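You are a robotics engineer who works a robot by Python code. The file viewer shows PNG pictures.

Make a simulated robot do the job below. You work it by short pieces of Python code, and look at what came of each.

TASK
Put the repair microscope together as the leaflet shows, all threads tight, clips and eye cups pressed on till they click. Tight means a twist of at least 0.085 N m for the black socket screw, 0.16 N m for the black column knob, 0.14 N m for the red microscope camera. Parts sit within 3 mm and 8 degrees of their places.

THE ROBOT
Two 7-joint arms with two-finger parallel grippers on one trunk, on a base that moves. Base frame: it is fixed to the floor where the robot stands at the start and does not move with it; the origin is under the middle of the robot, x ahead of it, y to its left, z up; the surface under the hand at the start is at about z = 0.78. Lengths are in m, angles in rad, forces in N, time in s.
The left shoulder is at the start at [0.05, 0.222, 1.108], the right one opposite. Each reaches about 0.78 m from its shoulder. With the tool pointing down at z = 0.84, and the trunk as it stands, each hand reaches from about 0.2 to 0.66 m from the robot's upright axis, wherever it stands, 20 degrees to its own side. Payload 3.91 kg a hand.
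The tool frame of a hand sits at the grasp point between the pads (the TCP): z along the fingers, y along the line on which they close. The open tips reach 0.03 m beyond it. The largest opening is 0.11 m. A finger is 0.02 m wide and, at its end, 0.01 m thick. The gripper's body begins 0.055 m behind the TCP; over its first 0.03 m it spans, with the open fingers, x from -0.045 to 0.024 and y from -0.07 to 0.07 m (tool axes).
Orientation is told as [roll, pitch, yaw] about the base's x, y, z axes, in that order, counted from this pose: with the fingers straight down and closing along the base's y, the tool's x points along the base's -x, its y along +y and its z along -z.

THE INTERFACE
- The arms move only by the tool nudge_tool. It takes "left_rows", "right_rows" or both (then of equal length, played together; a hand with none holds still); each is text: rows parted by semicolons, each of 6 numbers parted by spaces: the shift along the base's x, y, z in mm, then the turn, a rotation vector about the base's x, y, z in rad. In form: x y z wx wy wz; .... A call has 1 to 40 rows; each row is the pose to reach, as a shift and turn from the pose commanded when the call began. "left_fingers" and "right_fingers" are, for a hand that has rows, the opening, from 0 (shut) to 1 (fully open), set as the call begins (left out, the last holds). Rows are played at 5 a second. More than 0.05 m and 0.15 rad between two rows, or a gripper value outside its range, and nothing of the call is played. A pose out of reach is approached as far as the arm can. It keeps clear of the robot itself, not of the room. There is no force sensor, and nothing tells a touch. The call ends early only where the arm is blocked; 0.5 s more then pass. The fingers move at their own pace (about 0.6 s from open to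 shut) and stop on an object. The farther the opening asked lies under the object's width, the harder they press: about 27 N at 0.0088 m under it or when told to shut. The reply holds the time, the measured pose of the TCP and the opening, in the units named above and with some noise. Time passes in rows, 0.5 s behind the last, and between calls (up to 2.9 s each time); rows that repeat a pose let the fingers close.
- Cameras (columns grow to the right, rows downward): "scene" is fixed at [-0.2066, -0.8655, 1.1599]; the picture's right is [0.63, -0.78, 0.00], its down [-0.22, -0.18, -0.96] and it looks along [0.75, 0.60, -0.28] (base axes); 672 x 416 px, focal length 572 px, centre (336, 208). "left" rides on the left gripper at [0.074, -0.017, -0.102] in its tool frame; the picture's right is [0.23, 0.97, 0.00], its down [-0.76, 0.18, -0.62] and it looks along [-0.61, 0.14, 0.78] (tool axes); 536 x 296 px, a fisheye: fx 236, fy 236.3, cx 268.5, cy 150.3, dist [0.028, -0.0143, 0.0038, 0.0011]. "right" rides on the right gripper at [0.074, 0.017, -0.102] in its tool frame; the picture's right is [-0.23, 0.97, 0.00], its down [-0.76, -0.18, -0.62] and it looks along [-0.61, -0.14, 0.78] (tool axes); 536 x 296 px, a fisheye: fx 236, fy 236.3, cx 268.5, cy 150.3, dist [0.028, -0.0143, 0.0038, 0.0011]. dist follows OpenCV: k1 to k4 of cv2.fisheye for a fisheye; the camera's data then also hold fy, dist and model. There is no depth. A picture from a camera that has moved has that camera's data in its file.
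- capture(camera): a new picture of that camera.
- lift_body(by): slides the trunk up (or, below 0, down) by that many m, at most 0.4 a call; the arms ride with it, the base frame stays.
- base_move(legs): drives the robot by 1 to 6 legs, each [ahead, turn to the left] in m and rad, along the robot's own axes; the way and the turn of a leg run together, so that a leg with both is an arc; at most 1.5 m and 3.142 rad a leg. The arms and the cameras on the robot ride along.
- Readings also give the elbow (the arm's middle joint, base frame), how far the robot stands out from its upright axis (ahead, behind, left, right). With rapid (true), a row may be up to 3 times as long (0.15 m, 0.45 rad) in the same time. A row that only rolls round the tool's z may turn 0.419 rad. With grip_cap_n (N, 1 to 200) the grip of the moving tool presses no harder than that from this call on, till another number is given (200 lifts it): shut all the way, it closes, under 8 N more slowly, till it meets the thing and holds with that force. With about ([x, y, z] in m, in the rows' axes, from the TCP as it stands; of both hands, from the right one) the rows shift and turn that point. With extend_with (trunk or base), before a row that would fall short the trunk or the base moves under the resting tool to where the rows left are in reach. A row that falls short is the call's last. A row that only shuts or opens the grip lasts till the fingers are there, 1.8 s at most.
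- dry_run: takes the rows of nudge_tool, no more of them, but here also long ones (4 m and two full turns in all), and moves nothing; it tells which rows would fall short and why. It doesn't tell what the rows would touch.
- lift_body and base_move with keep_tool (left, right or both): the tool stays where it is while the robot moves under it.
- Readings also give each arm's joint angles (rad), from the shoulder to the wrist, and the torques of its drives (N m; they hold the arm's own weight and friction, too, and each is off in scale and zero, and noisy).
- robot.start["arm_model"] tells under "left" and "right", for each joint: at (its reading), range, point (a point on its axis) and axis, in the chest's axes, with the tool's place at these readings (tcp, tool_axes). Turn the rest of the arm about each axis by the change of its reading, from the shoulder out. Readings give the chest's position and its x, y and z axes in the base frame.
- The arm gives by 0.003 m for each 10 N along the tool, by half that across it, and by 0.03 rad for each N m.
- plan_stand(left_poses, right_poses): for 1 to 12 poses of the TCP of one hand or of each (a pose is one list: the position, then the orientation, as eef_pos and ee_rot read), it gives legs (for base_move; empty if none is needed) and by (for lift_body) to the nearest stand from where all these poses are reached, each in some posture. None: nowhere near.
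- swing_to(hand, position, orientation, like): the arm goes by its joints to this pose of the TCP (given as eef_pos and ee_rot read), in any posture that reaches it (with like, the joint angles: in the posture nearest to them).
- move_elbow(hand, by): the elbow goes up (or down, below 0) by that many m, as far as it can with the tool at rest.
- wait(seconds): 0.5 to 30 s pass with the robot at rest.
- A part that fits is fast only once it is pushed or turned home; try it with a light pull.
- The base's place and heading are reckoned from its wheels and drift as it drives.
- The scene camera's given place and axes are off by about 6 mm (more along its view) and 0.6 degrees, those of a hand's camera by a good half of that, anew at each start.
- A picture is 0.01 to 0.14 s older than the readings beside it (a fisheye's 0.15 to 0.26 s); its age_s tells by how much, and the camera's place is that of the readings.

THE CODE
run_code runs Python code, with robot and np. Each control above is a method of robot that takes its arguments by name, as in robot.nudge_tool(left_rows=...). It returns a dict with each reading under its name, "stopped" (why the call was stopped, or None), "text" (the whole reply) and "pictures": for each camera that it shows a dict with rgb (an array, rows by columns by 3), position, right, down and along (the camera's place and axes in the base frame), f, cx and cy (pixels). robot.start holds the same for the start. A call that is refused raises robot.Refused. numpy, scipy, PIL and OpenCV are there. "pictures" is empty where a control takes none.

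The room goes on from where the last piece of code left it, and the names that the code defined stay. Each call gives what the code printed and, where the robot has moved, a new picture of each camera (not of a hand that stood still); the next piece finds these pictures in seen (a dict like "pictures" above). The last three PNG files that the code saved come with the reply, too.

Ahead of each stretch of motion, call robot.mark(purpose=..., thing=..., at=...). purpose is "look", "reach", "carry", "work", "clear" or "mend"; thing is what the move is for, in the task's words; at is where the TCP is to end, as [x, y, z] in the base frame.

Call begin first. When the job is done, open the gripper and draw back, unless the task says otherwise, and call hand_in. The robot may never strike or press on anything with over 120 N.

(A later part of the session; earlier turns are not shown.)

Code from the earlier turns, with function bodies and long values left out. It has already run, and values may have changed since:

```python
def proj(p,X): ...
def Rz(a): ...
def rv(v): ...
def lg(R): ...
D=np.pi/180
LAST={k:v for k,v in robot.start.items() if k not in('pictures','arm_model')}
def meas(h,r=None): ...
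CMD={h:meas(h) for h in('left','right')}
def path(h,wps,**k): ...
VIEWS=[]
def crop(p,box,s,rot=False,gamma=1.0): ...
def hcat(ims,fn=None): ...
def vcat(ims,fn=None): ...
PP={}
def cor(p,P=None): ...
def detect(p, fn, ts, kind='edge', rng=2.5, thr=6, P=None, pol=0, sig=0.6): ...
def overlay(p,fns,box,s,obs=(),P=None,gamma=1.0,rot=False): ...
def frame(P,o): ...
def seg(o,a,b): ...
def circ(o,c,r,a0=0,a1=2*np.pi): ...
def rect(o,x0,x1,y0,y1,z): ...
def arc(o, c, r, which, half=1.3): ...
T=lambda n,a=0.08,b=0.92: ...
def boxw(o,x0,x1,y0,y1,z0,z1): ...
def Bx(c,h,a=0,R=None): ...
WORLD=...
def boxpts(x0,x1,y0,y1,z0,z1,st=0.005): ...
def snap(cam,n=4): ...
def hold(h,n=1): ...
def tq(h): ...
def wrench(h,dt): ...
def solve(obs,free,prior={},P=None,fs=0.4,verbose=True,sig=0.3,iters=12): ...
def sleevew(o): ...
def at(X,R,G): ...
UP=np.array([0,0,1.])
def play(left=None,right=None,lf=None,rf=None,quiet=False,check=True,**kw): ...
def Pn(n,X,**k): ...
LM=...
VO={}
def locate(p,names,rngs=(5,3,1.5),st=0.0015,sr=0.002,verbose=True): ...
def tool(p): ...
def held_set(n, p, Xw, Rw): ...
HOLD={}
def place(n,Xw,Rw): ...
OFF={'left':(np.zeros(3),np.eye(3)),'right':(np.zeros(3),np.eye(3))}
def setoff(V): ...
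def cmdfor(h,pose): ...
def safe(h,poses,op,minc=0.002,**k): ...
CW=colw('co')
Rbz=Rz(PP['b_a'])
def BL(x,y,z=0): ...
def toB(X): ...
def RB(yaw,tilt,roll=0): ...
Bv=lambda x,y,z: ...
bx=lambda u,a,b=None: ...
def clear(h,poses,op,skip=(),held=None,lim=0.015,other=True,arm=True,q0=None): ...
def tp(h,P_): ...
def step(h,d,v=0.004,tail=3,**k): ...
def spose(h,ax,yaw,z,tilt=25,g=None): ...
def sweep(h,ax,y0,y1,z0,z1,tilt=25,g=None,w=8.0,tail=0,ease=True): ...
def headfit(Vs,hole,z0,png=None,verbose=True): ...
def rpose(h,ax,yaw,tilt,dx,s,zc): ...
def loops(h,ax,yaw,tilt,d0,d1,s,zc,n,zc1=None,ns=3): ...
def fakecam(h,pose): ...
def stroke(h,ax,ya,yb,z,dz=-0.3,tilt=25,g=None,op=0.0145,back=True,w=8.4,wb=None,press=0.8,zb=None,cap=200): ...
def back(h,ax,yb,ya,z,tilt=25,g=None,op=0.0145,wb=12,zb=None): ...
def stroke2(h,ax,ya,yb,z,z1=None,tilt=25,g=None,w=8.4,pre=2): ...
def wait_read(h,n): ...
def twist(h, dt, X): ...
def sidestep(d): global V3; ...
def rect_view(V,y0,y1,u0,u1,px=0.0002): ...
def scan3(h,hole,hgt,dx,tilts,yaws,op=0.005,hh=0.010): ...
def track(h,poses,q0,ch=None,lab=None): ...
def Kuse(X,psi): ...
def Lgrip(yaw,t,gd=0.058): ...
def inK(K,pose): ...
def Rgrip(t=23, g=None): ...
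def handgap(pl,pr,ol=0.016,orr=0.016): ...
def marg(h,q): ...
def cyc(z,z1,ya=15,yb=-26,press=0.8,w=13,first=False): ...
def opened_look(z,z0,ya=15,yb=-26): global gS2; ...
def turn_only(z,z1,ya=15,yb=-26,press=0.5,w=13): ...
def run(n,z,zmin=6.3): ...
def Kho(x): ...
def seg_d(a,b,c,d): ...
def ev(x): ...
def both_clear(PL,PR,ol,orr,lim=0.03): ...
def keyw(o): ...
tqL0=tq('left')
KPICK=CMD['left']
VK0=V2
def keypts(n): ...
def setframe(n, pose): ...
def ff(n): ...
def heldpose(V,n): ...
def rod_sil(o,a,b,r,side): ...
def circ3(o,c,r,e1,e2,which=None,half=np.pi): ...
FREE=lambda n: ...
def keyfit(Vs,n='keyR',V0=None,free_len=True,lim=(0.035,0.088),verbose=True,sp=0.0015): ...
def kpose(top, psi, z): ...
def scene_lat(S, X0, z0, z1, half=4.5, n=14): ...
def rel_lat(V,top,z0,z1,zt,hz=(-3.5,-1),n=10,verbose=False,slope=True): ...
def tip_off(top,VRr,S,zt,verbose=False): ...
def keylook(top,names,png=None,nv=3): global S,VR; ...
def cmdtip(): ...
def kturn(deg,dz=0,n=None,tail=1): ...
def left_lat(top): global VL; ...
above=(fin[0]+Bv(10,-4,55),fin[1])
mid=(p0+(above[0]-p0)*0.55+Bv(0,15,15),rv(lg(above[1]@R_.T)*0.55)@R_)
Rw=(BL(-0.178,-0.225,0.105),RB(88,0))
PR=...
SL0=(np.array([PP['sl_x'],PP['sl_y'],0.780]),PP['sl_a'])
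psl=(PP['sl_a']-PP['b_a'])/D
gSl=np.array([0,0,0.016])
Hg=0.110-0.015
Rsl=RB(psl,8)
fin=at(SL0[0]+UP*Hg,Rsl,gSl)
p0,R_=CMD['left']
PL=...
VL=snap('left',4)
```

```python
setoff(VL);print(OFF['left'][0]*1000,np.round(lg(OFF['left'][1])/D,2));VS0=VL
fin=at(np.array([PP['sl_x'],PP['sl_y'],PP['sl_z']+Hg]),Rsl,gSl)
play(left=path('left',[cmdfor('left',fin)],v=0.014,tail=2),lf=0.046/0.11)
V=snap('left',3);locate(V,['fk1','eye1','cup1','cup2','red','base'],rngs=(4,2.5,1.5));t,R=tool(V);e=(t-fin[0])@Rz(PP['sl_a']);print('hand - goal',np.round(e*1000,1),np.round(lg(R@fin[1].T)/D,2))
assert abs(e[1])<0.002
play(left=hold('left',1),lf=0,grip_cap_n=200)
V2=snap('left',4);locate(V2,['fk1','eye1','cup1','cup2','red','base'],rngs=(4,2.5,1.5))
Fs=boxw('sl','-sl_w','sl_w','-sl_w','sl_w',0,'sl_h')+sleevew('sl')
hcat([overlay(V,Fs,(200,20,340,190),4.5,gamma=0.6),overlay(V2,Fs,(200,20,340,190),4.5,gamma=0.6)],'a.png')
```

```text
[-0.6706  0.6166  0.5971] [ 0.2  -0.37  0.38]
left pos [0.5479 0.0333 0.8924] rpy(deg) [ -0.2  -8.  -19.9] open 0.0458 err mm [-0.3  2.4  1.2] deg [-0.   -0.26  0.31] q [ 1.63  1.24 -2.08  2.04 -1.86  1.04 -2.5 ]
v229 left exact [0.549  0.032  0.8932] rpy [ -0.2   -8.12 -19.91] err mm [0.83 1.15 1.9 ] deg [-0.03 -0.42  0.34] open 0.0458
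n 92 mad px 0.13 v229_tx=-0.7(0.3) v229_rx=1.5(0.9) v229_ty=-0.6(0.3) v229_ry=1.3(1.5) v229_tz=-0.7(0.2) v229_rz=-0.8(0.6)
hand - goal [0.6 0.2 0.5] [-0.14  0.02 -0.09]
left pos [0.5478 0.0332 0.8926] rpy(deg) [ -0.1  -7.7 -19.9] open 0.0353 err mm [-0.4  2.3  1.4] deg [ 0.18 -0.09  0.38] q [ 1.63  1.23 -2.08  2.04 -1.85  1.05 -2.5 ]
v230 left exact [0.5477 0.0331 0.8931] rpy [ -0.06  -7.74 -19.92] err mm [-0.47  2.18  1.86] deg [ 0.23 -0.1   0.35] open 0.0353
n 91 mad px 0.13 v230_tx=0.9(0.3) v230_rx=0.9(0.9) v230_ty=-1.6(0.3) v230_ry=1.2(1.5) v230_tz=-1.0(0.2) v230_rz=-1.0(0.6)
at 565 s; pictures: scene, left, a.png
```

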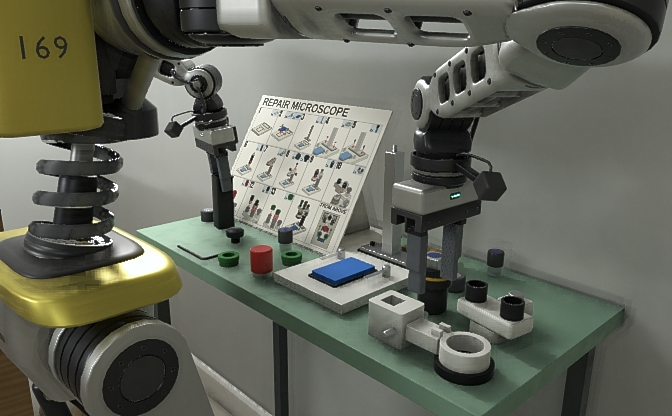

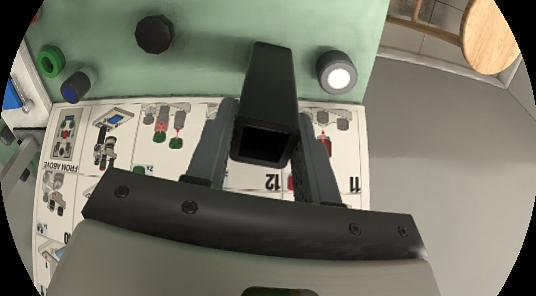

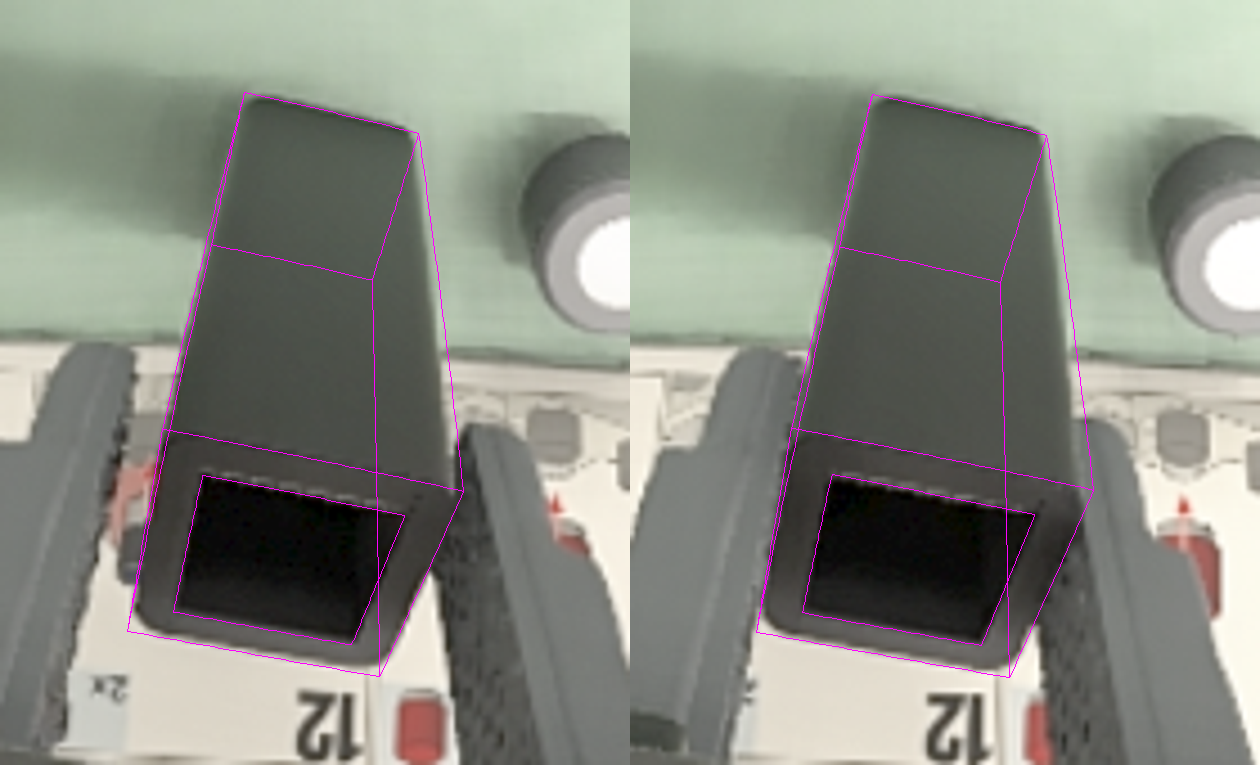

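```python
held_set('sl',V2,frame(PP,'sl')[0],Rz(PP['sl_a']));print(HOLD['sl'][0]);WORLD.pop('sleeve');setoff(V2)
def heldbox_pts(n,*bs):
    g,Rg=HOLD[n];return g+np.vstack([boxpts(*b,0.006) for b in bs])@Rg.T
hp=heldbox_pts('sl',(-.0178,.0178,-.0178,.0178,0,0.11))
COL=BL(-0.0002,0.0001,0)
def slp(x,y,z,a=0): return place('sl',COL+Bv(x,y,z),Rbz@Rz(a*D))
p0,R_=CMD['left'];OFF['left']=(np.array([-0.0012,0.0005,0.0]),OFF['left'][1])
wps=[(p0+UP*0.04,R_),cmdfor('left',slp(-100,300,130,-8)),cmdfor('left',slp(-55,110,212,-2)),cmdfor('left',slp(-3,6,216)),cmdfor('left',slp(0,0,205))]
P_=path('left',wps,v=0.034,blend=0.014,tail=0)
safe('left',tp('left',P_),0.036,held=hp,lim=0.02,minc=0.004,skip=(('held','table'),))
P_+=[cmdfor('left',slp(0,0,z_)) for z_ in(200,195,192,191,191,191)]
robot.mark(purpose='carry',thing='black sleeve',at=[float(x) for x in slp(0,0,8)[0]])
play(left=P_)
VL=snap('left',4);S=snap('scene',6)
hcat([crop(VL,(130,0,400,190),4,gamma=0.6)],'a.png');hcat([crop(S,bx(proj(cor(S),COL+UP*0.2),40,40),9)],'b.png')
```

```text
[ 0.0135 -0.0002  0.1102]
left 18 rows; near: held-column 6.0@17 | ik err 0.0000 margin 0.31 q_end [ 1.91 -0.04 -1.7   1.23 -1.32  1.5  -1.92]
left pos [ 0.5869 -0.3605  1.1009] rpy(deg) [-0.3 -7.5 -8.6] open 0.0357 err mm [-0.5  2.1  1.4] deg [0.06 0.15 0.21] q [ 1.92 -0.04 -1.75  1.26 -1.3   1.45 -1.92]
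v231 left exact [ 0.5877 -0.3605  1.1015] rpy [-0.28 -7.57 -8.64] err mm [0.29 2.18 1.99] deg [0.06 0.08 0.16] open 0.0357
at 570 s; pictures: scene, left, a.png, b.png
```

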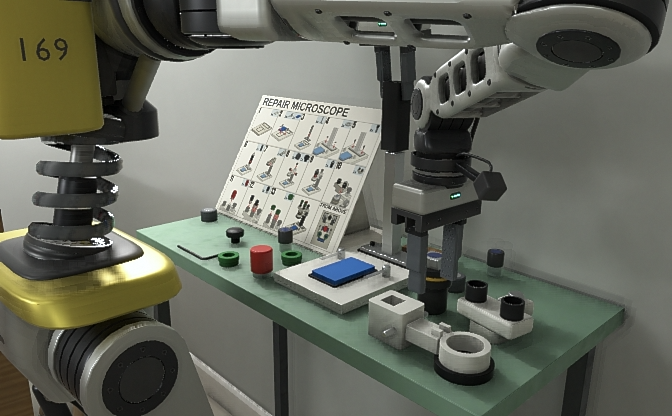

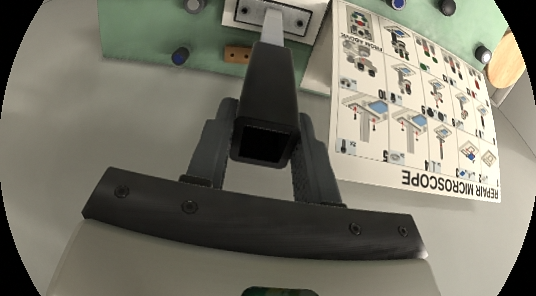

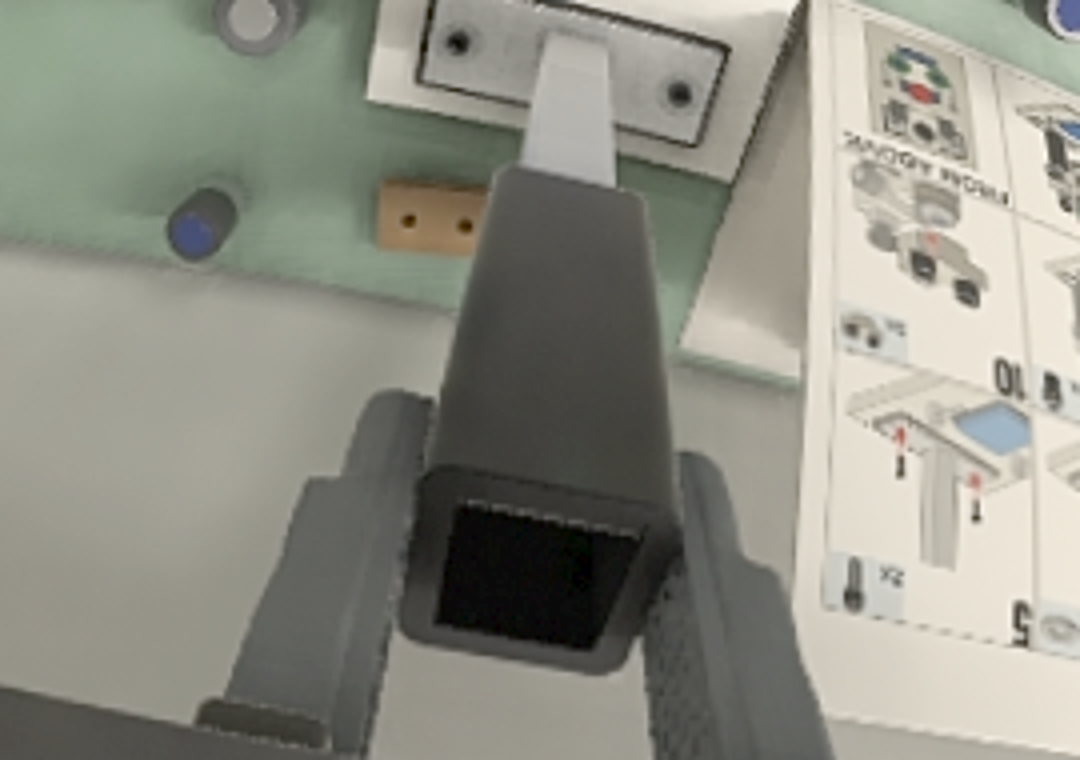

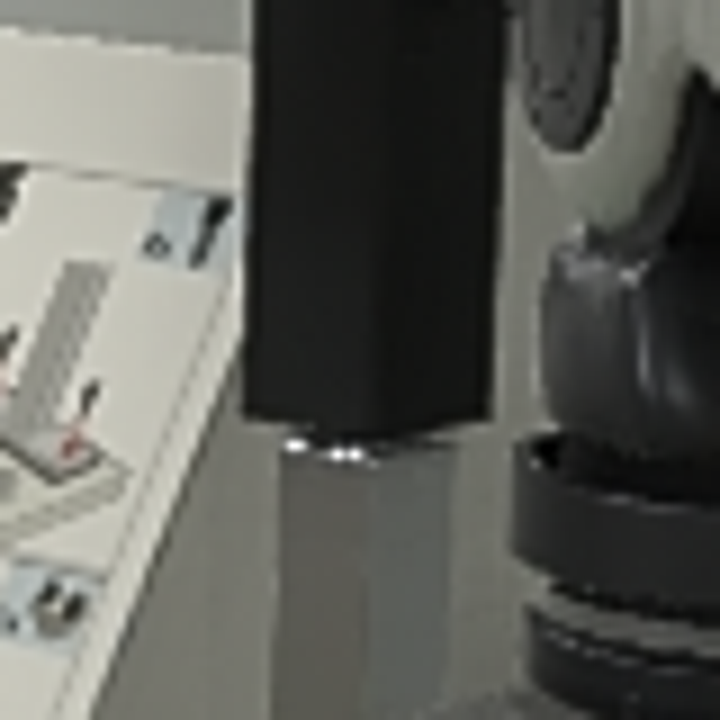

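```python
from scipy.ndimage import map_coordinates
def lat_edges(V,X0,z0,z1,w,rng=4,n=8,ch=None):
    # sideways places (mm) of the two outline edges of an upright thing of half width w mm
    q=cor(V);d=X0-q['position'];d[2]=0;d/=np.linalg.norm(d);r=np.cross(d,UP);im=V['rgb'].astype(float);out=[]
    for z in np.linspace(z0,z1,n):
        e=[]
        for sg in(-1,1):
            s=sg*w+np.arange(-rng,rng+.01,0.1);uv=proj(q,X0+UP*z*1e-3+r*s[:,None]*1e-3);pr=np.stack([map_coordinates(im[...,c],[uv[:,1]-.5,uv[:,0]-.5],order=3,prefilter=False) for c in range(3)],1)
            g=np.linalg.norm(np.gradient(pr,axis=0),axis=1);i=g[3:-3].argmax()+3;m=(g>g[i]*0.6)&(np.abs(s-s[i])<1.5);e.append((s[m]*g[m]).sum()/g[m].sum())
        out.append((z,e[0],e[1]))
    o=np.array(out);return o,r
def mid_at(o,z):
    m=(o[:,1]+o[:,2])/2;w=(o[:,2]-o[:,1])/2;ok=np.abs(w-np.median(w))<0.5;c=np.polyfit(o[ok,0],m[ok],1);return np.polyval(c,z),c[0]/D,np.median(w),np.median(m[ok])
a,r_=lat_edges(S,COL,130,180,15.5,n=12);b,_=lat_edges(S,COL,196,270,22.5,n=14);print(np.round(a,1).T,np.round(b,1).T,mid_at(a,186),mid_at(b,190),r_@Rbz)
LM['col']=[(seg('co',('-co_w',s+'co_w',0.02),('-co_w',s+'co_w',0.15)),'edge',0,12) for s in'+-']
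locate(VL,['base','rimo','holder','eye2','fk2','fk1','col'],rngs=(4,2.5,1.5))
Sn=heldpose(VL,'sl');print('sleeve bottom',np.round((Sn[0]-COL)@Rbz*1000,2),np.round(lg(Rbz.T@Sn[1])/D,2));setframe('sh',Sn)
Fs=boxw(ff('sh'),'-sl_w','sl_w','-sl_w','sl_w',0,'sl_h')+CW['vert']+CW['top']+CW['foot']
hcat([overlay(VL,Fs,(225,0,315,90),7,gamma=0.6),overlay(S,Fs,bx(proj(cor(S),COL+UP*0.2),35,35),9)],'a.png')
```

```text
[[130.  134.5 139.1 143.6 148.2 152.7 157.3 161.8 166.4 170.9 175.5 180. ]
 [-15.5 -15.6 -15.8 -15.8 -15.7 -14.9 -14.7 -15.  -15.1 -15.3 -15.4 -15.4]
 [ 16.3  13.1  16.   16.9  17.2  16.6  16.9  16.8  16.9  16.6  16.4  17. ]] [[196.  201.7 207.4 213.1 218.8 224.5 230.2 235.8 241.5 247.2 252.9 258.6 264.3 270. ]
 [-25.9 -23.8 -22.8 -22.9 -23.1 -23.  -22.8 -22.9 -22.4 -22.4 -22.6 -22.7 -22.8 -22.8]
 [ 23.2  23.1  22.9  22.7  22.9  23.3  23.3  23.2  23.   22.8  22.8  23.1  23.3  23. ]] (np.float64(0.9099853991117484), np.float64(0.4864859839977652), np.float64(15.90964436354418), np.float64(0.7105690122193864)) (np.float64(-0.04035752962553241), np.float64(0.20159047066972977), np.float64(22.94222074205387), np.float64(0.14435721474438612)) [ 0.654  -0.7565  0.    ]
n 174 mad px 0.23 v231_tx=0.7(0.6) v231_rx=-2.7(0.6) v231_ty=0.1(0.3) v231_ry=1.3(1.6) v231_tz=-2.3(0.3) v231_rz=-0.6(0.6)
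sleeve bottom [  1.54   0.94 190.57] [-0.4   0.14 -0.17]
at 570 s; pictures: a.png
```

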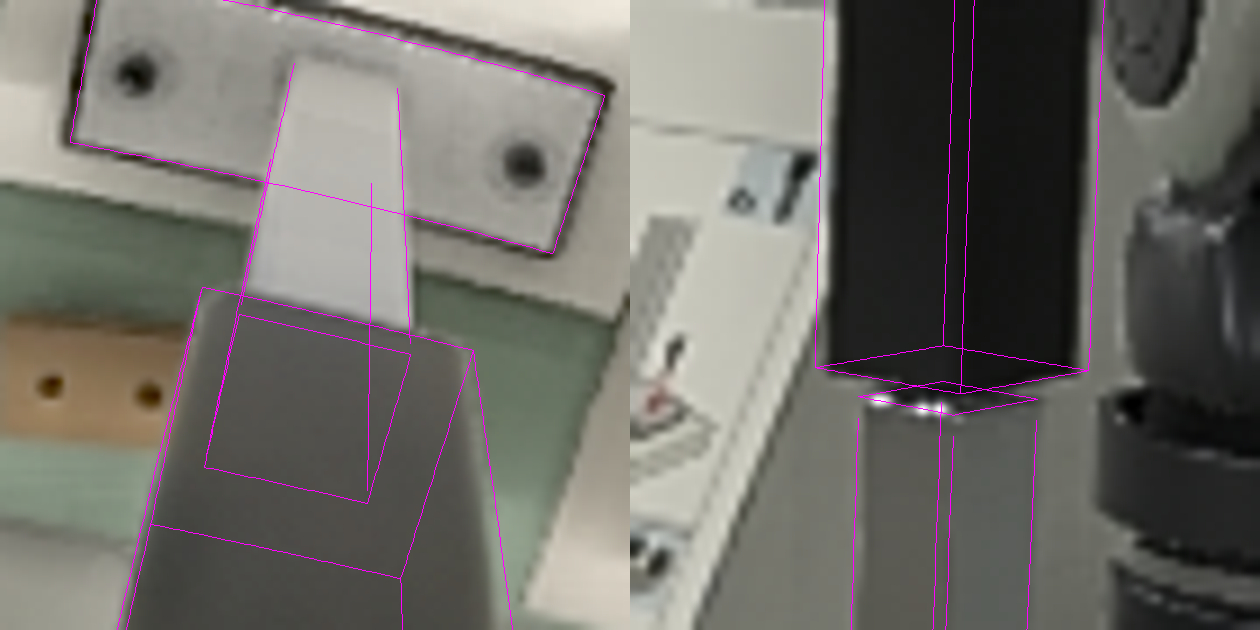

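```python
tqL0=tq('left');p0,R_=CMD['left']
g,Rg=HOLD['sl'];B0=p0+R_@g;R1=rv(Bv(0.4*D*1000,0,0.17*D*1000))@R_
def slc(d): return (B0+Bv(*d)-R1@g,R1)
play(left=[slc(d) for d in[(-0.2,-0.5,-0.5),(-0.3,-0.8,-2),(-0.3,-0.8,-3.5),(-0.3,-0.8,-5),(-0.3,-0.8,-6.5),(-0.3,-0.8,-8),(-0.3,-0.8,-8),(-0.3,-0.8,-8)]])
def sl_look():
    global VL,S
    VL=snap('left',3);S=snap('scene',5);locate(VL,['base','rimo','holder','eye2','fk2','fk1','col'],rngs=(4,2.5,1.5),verbose=False);Sn=heldpose(VL,'sl');z=(Sn[0]-COL)[2]*1000
    a,r_=lat_edges(S,COL,130,178,15.5,n=12);b,_=lat_edges(S,COL,200,260,22.5,n=14)
    print('sleeve bottom',np.round((Sn[0]-COL)@Rbz*1000,2),np.round(lg(Rbz.T@Sn[1])/D,2),'scene lat %.2f'%(mid_at(b,190)[0]-mid_at(a,186)[3]),'F',wrench('left',tq('left')-tqL0));setframe('sh',Sn)
    hcat([overlay(VL,Fs,(225,0,315,90),7,gamma=0.6),overlay(S,Fs,bx(proj(cor(S),COL+UP*0.2),35,35),9)],'a.png');return z
sl_look()
```

```text
left pos [ 0.5869 -0.3622  1.0912] rpy(deg) [ 0.5 -7.6 -8.1] open 0.0357 err mm [ 0.1  2.  -0.3] deg [ 0.38 -0.02  0.59] q [ 1.91 -0.05 -1.76  1.25 -1.31  1.45 -1.91]
v233 left exact [ 0.5872 -0.363   1.0926] rpy [ 0.47 -7.63 -8.26] err mm [0.34 1.2  1.1 ] deg [ 0.39 -0.03  0.47] open 0.0357
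sleeve bottom [  1.57   0.24 182.3 ] [0.42 0.07 0.32] scene lat -0.42 F [ 0.9 -1.  -2. ]
at 572 s; pictures: scene, left, a.png
```

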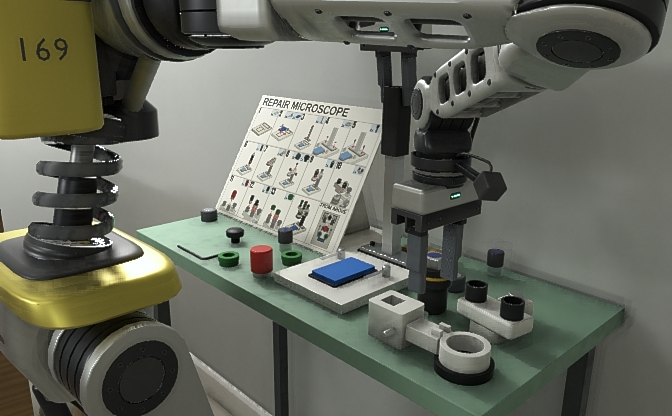

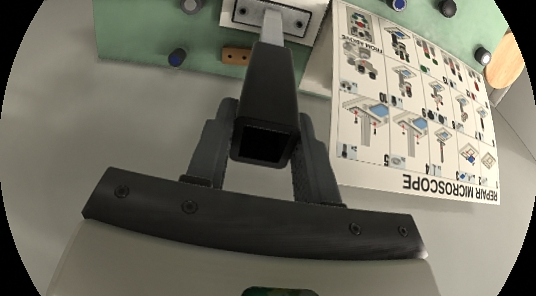

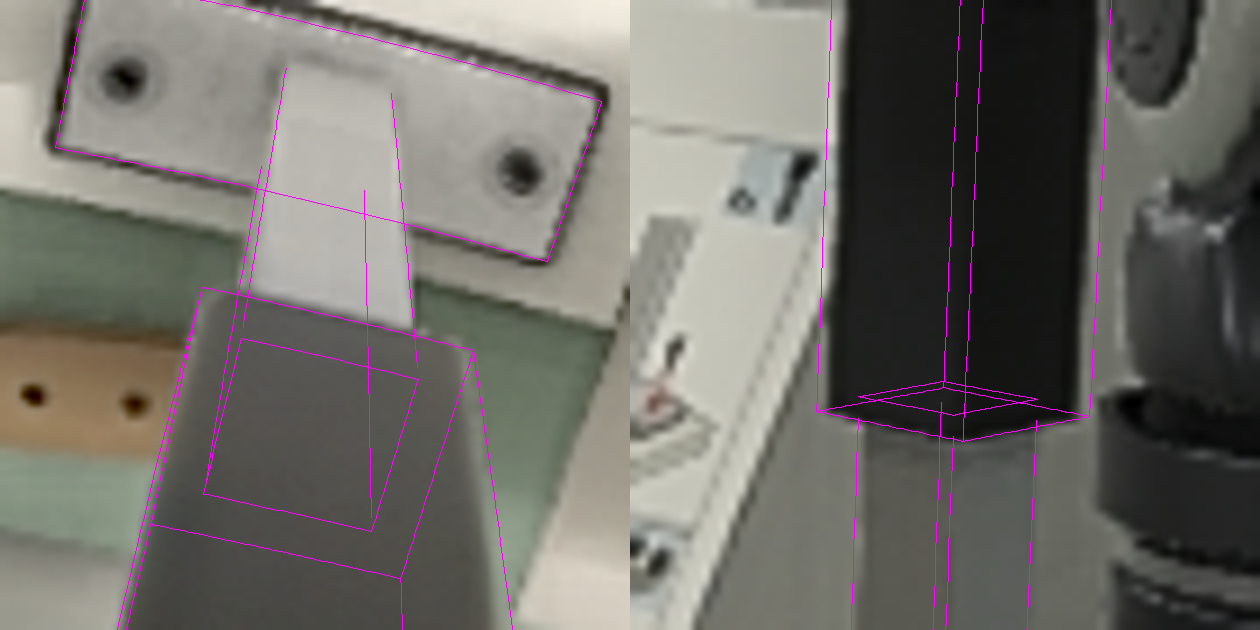

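```python
p0,R_=CMD['left'];G0=p0+R_@gSl
Rv=rv(Bv(-0.35*D*1000,0,-0.2*D*1000))@R_
def sld(z,tau): 
    R=rv(Bv(0,-(tau-7.6)*D*1000,0))@Rv;return at(G0+Bv(0,0.35,z-182.3),R,gSl)
P_=path('left',[sld(160,7.6),sld(110,7.6)],v=0.016,tail=1)
play(left=P_);print(wrench('left',tq('left')-tqL0),meas('left')[0][2]-CMD['left'][0][2])
assert meas('left')[0][2]-CMD['left'][0][2]<0.003
P_=path('left',[sld(75,18),sld(45,33),sld(24,42),sld(11,44)],v=0.014,w=0.07,tail=3)
safe('left',tp('left',P_),0.036,lim=0.02,minc=0.003)
play(left=P_)
VL=snap('left',4);S=snap('scene',5);locate(VL,['base','rimo','holder','eye2','fk2'],rngs=(4,2.5,1.5));t,R=tool(VL);print('grip point',np.round((t+R@gSl-COL)@Rbz*1000,1),'sleeve bottom should be',(t+R@gSl-COL)[2]*1000-Hg*1000)
hcat([crop(VL,(130,0,400,190),3.5,gamma=0.6)],'a.png')
```

```text
left pos [ 0.5875 -0.3619  1.0198] rpy(deg) [-0.1 -7.5 -8.7] open 0.0357 err mm [0.6 1.8 0.6] deg [0.24 0.12 0.21] q [ 1.79 -0.05 -1.84  1.3  -1.4   1.32 -1.87]
[ 1.  -0.5 -1.1] 0.0005967379705287268
left 15 rows; near: finger-column 4.9@11, body-column 10.3@11 | ik err 0.0000 margin 0.32 q_end [ 1.54 -0.08 -2.04  1.64 -2.43  1.33 -1.15]
left pos [ 0.5782 -0.361   0.9178] rpy(deg) [  0.  -43.7  -8.3] open 0.0357 err mm [0.2 1.4 2. ] deg [0.02 0.34 0.64] q [ 1.7  -0.17 -2.2   1.64 -2.3   1.19 -1.01]
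v235 left exact [ 0.5796 -0.3594  0.918 ] rpy [ -0.11 -43.73  -8.28] err mm [1.62 2.99 2.19] deg [-0.06  0.34  0.59] open 0.0357
n 64 mad px 0.16 v235_tx=0.0(0.3) v235_rx=1.8(1.2) v235_ty=-2.5(0.4) v235_ry=1.7(1.5) v235_tz=-0.3(0.4) v235_rz=-0.2(1.4)
grip point [  3.2  -0.4 108.4] sleeve bottom should be 13.385225023391541
at 577 s; pictures: scene, left, a.png
```

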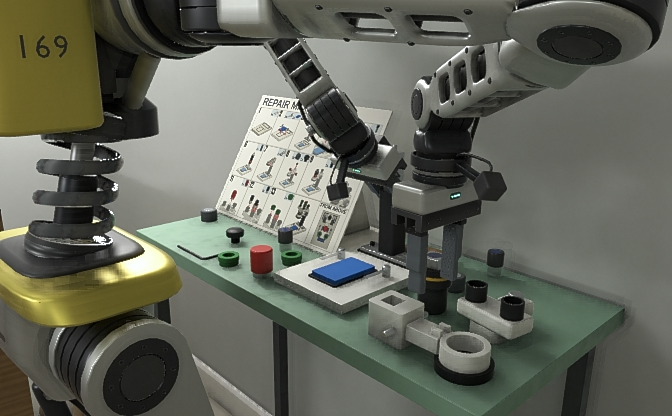

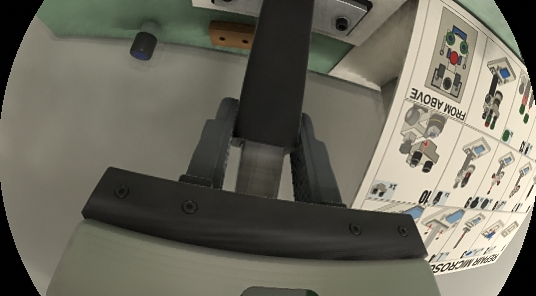

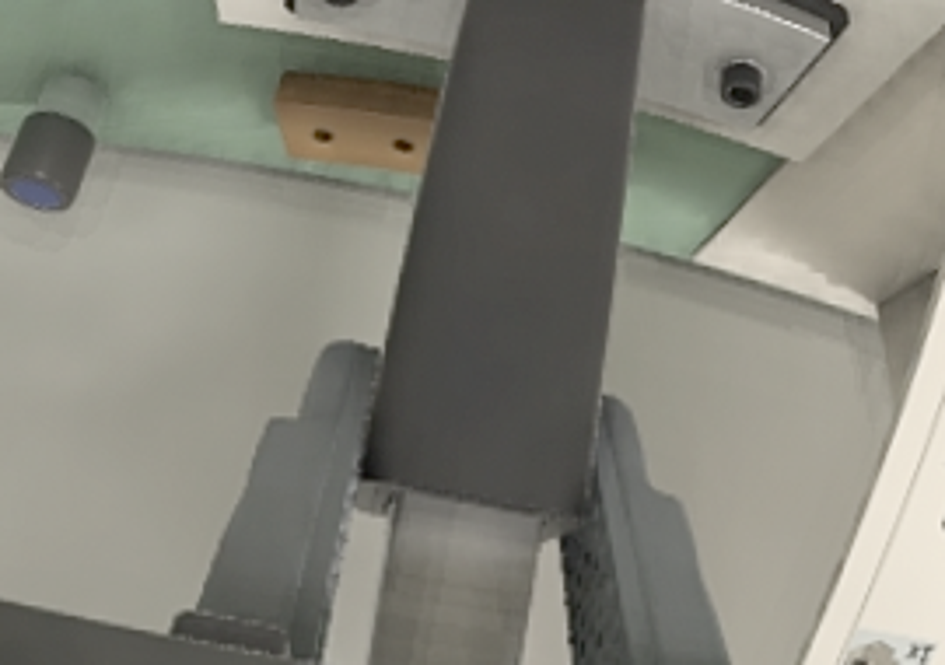

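```python
def sleeve_z(V,z0):
    Pn('sl',COL+UP*z0*1e-3,a=PP['b_a'])
    for rng in(6,3,1.5):
        O=[detect(V,seg('sl',('-sl_w',-0.011,'sl_h'),('-sl_w',0.011,'sl_h')),T(12),'edge',rng,4,pol=0)];solve(O,['sl_z'],verbose=False)
    print('sleeve bottom by its top edge',round((PP['sl_z']-COL[2])*1000,2));return O
O=sleeve_z(VL,13);zb=(PP['sl_z']-COL[2])*1000;im1=overlay(VL,sleevew('sl'),(215,110,315,170),6,gamma=0.6,obs=O)
tq1=tq('left')
step('left',(-1.2,0,-(zb-8)-1.2),v=0.003,tail=2);print(wrench('left',tq('left')-tq1))
VL=snap('left',4);locate(VL,['base','rimo','holder','eye2','fk2'],rngs=(4,2.5,1.5));O=sleeve_z(VL,8)
hcat([im1,overlay(VL,sleevew('sl'),(215,110,315,170),6,gamma=0.6,obs=O)],'a.png')
```

```text
sleeve bottom by its top edge 10.74
left pos [ 0.5786 -0.3609  0.9168] rpy(deg) [ -0.1 -44.   -8.3] open 0.0357 err mm [1.8 1.3 4.9] deg [-0.06  0.07  0.6 ] q [ 1.66 -0.14 -2.15  1.64 -2.34  1.24 -1.04]
[-0.3  2.8  6.3]
v237 left exact [ 0.5786 -0.3604  0.9166] rpy [ -0.08 -44.18  -8.28] err mm [1.78 1.84 4.71] deg [-0.1  -0.11  0.61] open 0.0357
n 67 mad px 0.17 v237_tx=0.9(0.3) v237_rx=2.3(1.1) v237_ty=-1.7(0.4) v237_ry=1.7(1.4) v237_tz=-0.9(0.3) v237_rz=1.0(1.3)
sleeve bottom by its top edge 8.77
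at 578 s; pictures: scene, a.png
```

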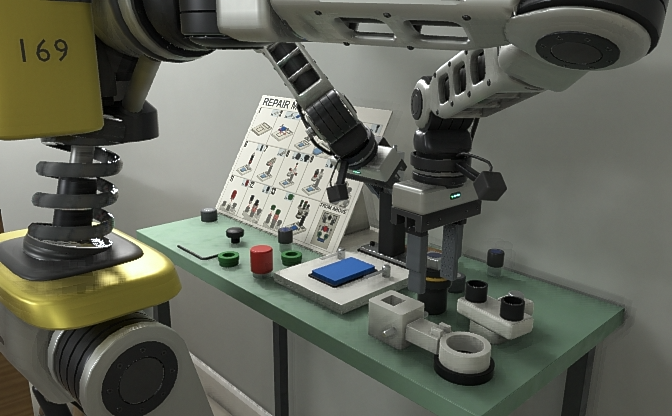

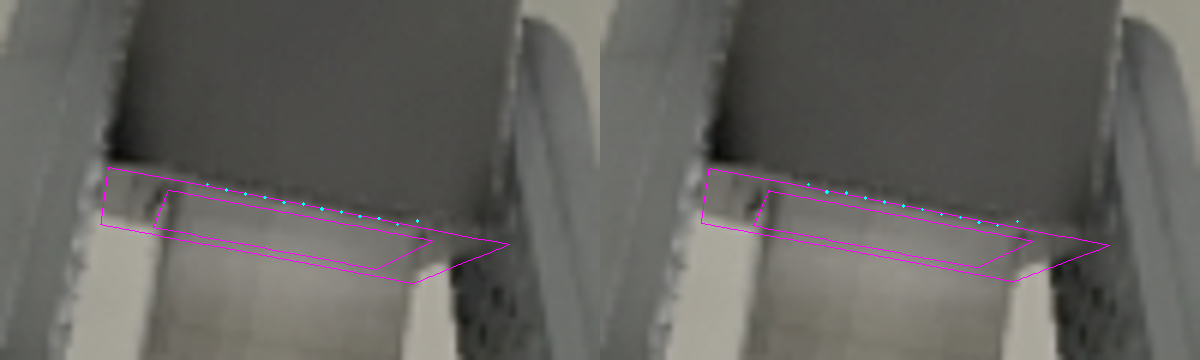

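```python
WORLD['sleeve']=[Bx(COL+UP*0.063,(0.0178,0.0178,0.055),PP['b_a'])]
VD={v['name']:v for v in VIEWS if 'name' in v}
VR=snap('right',6)
hcat([crop(VR,(90,0,340,190),5,gamma=0.8)],'a.png')
hcat([crop(VD['v169'],(425,85,536,250),6.5),crop(S,(360,240,540,395),5)],'b.png')
vcat([rect_view(VD['v169'],0,0.4,0.085,0.175,0.00027),rect_view(VD['v231'],0,0.4,0.085,0.175,0.00027),rect_view(VD['v230'],0,0.4,0.0,0.09,0.00027)],'c.png')
```

```text
v238 right exact [ 0.3783 -0.5596  0.9032] rpy [-0.12 -0.23 79.78] err mm [-0.08 -0.51  0.73] deg [ 0.21 -0.16  0.24] open 0.0505
at 578 s; pictures: a.png, b.png, c.png
```

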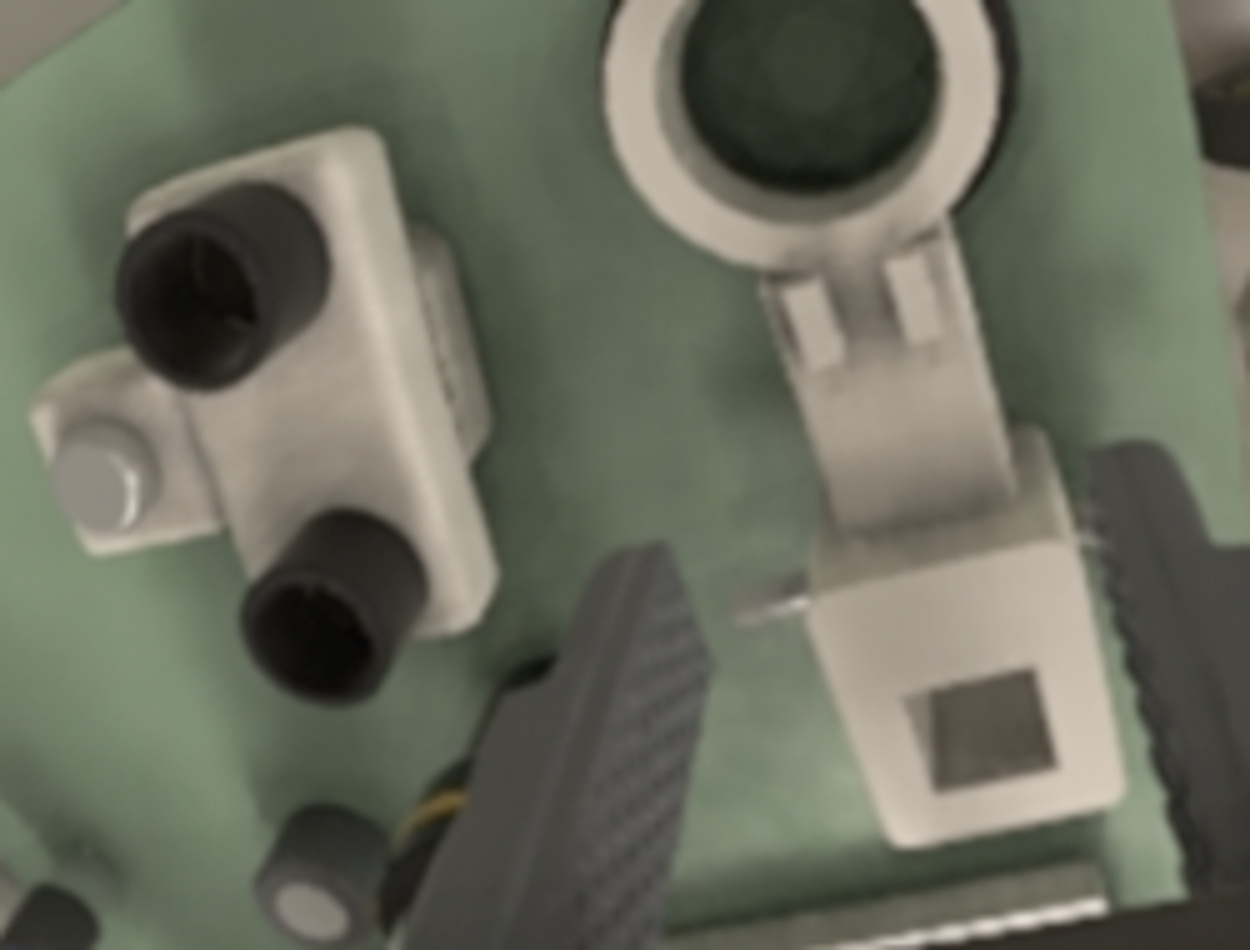

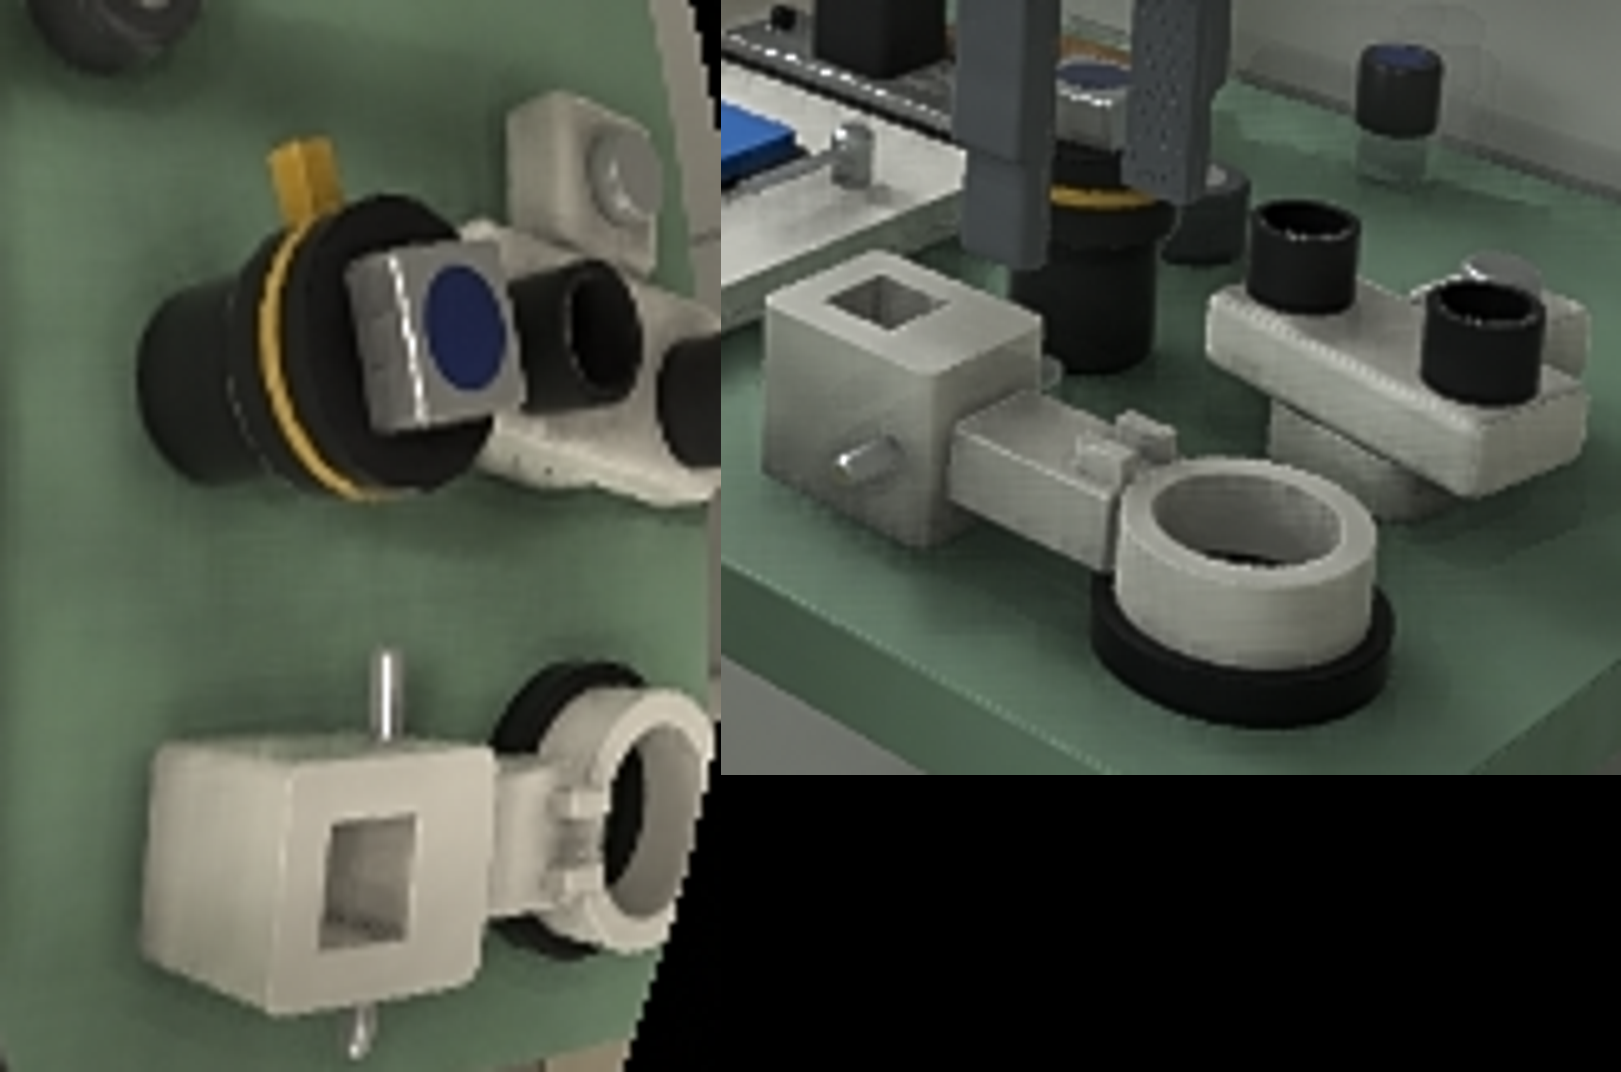

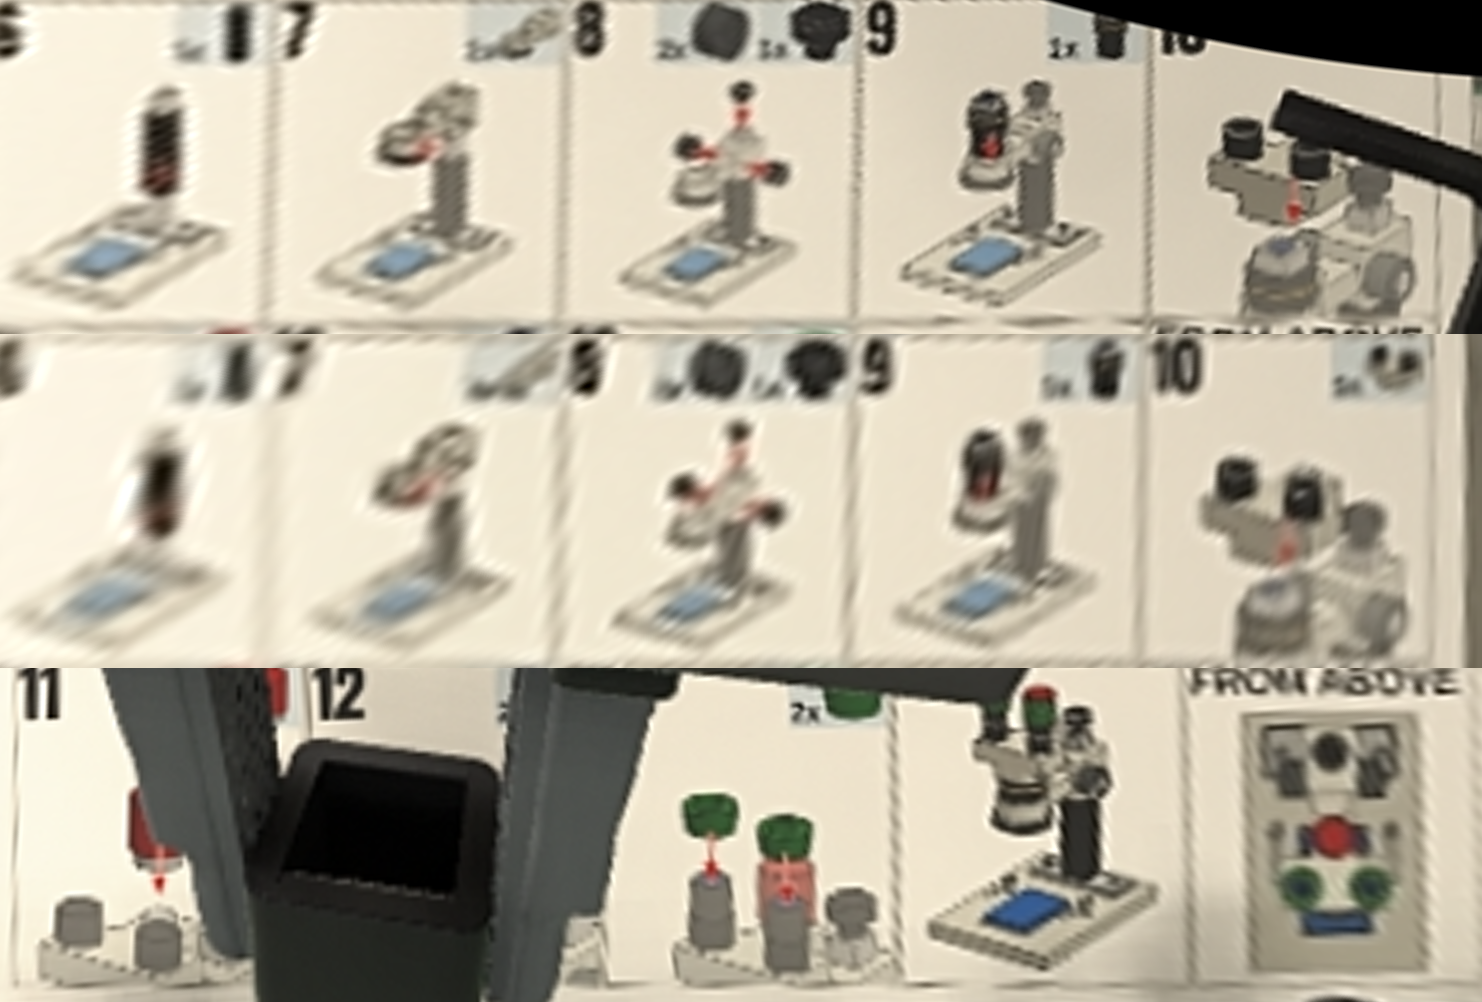

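```python
locate(VR,['base','fk2','eye2','holder'],rngs=(4,2.5,1.5),st=0.0012)
if 'v236' not in VO:
    locate(S,['base','mat','eye2','cup1','cup2','red','eye1','fk1'],rngs=(3,2,1.5),st=0.002)
S7=S
Pn('ar',[0.3855,-0.4977,0.780],a=np.arctan2(0.1133,0.016))
PP.update(a_xa=0.033,a_xb=0.024,a_w=0.025,a_h=0.05,a_hi=0.0122,a_wn=0.017,a_zn=0.036,a_zb=0.014,a_L=0.1145,a_ro=0.031,a_ri=0.023,a_zr=0.035,a_rl=0.036,a_zl=0.01,a_xp=0.02,a_zp=0.025,a_yp=0.044,a_rp=0.004,a_l0=0.068,a_l1=0.081,a_y0=0.006,a_y1=0.012,a_lz=0.043)
def armw(o):
    d={}
    d['top']=rect(o,'-a_xa','a_xb','-a_w','a_w','a_h');d['hole']=rect(o,'-a_hi','a_hi','-a_hi','a_hi','a_h')
    d['vert']=[seg(o,(x,y,0),(x,y,'a_h')) for x in('-a_xa','a_xb') for y in('-a_w','a_w')];d['bot']=rect(o,'-a_xa','a_xb','-a_w','a_w',0)
    d['neck']=[seg(o,('-a_xa',y,z),('-a_L+a_ro',y,z)) for y in('-a_wn','a_wn') for z in('a_zn','a_zb')]+[seg(o,('-a_xa','-a_wn','a_zn'),('-a_xa','a_wn','a_zn'))]
    d['ring']=[circ(o,('-a_L',0,'a_zr'),'a_ro'),circ(o,('-a_L',0,'a_zr'),'a_ri')]
    d['light']=[circ(o,('-a_L',0,'a_zl'),'a_rl'),arc(o,('-a_L',0,0),'a_rl','near',1.5)]
    d['pins']=[rod_sil(o,('-a_xp',s+'a_w','a_zp'),('-a_xp',s+'a_yp','a_zp'),'a_rp',k) for s in'+-' for k in(1,-1)]+[circ3(o,('-a_xp',s+'a_yp','a_zp'),'a_rp',(1,0,0),(0,0,1)) for s in'+-']
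    d['lugs']=rect(o,'-a_l1','-a_l0','a_y0','a_y1','a_lz')+rect(o,'-a_l1','-a_l0','-a_y1','-a_y0','a_lz')
    return d
AW=armw('ar');FA=sum(AW.values(),[]);V169=VD['v169']
def show_arm(O=()):
    hcat([overlay(VR,FA,(200,0,330,180),5.5,gamma=0.8,obs=O),overlay(V169,FA,(440,180,536,255),8,obs=O)],'a.png');hcat([overlay(S7,FA,(360,285,505,392),9,obs=O)],'b.png')
show_arm()
```

```text
n 29 mad px 0.22 v238_tx=-1.5(0.7) v238_rx=0.4(1.8) v238_ty=0.8(0.6) v238_ry=3.8(1.6) v238_tz=-1.7(0.7) v238_rz=-0.9(1.6)
n 180 mad px 0.26 v236_tx=0.4(0.8) v236_rx=1.6(0.5) v236_ty=-1.0(0.8) v236_ry=0.8(0.7) v236_tz=-0.3(0.8) v236_rz=0.3(0.9)
at 578 s; pictures: a.png, b.png
```

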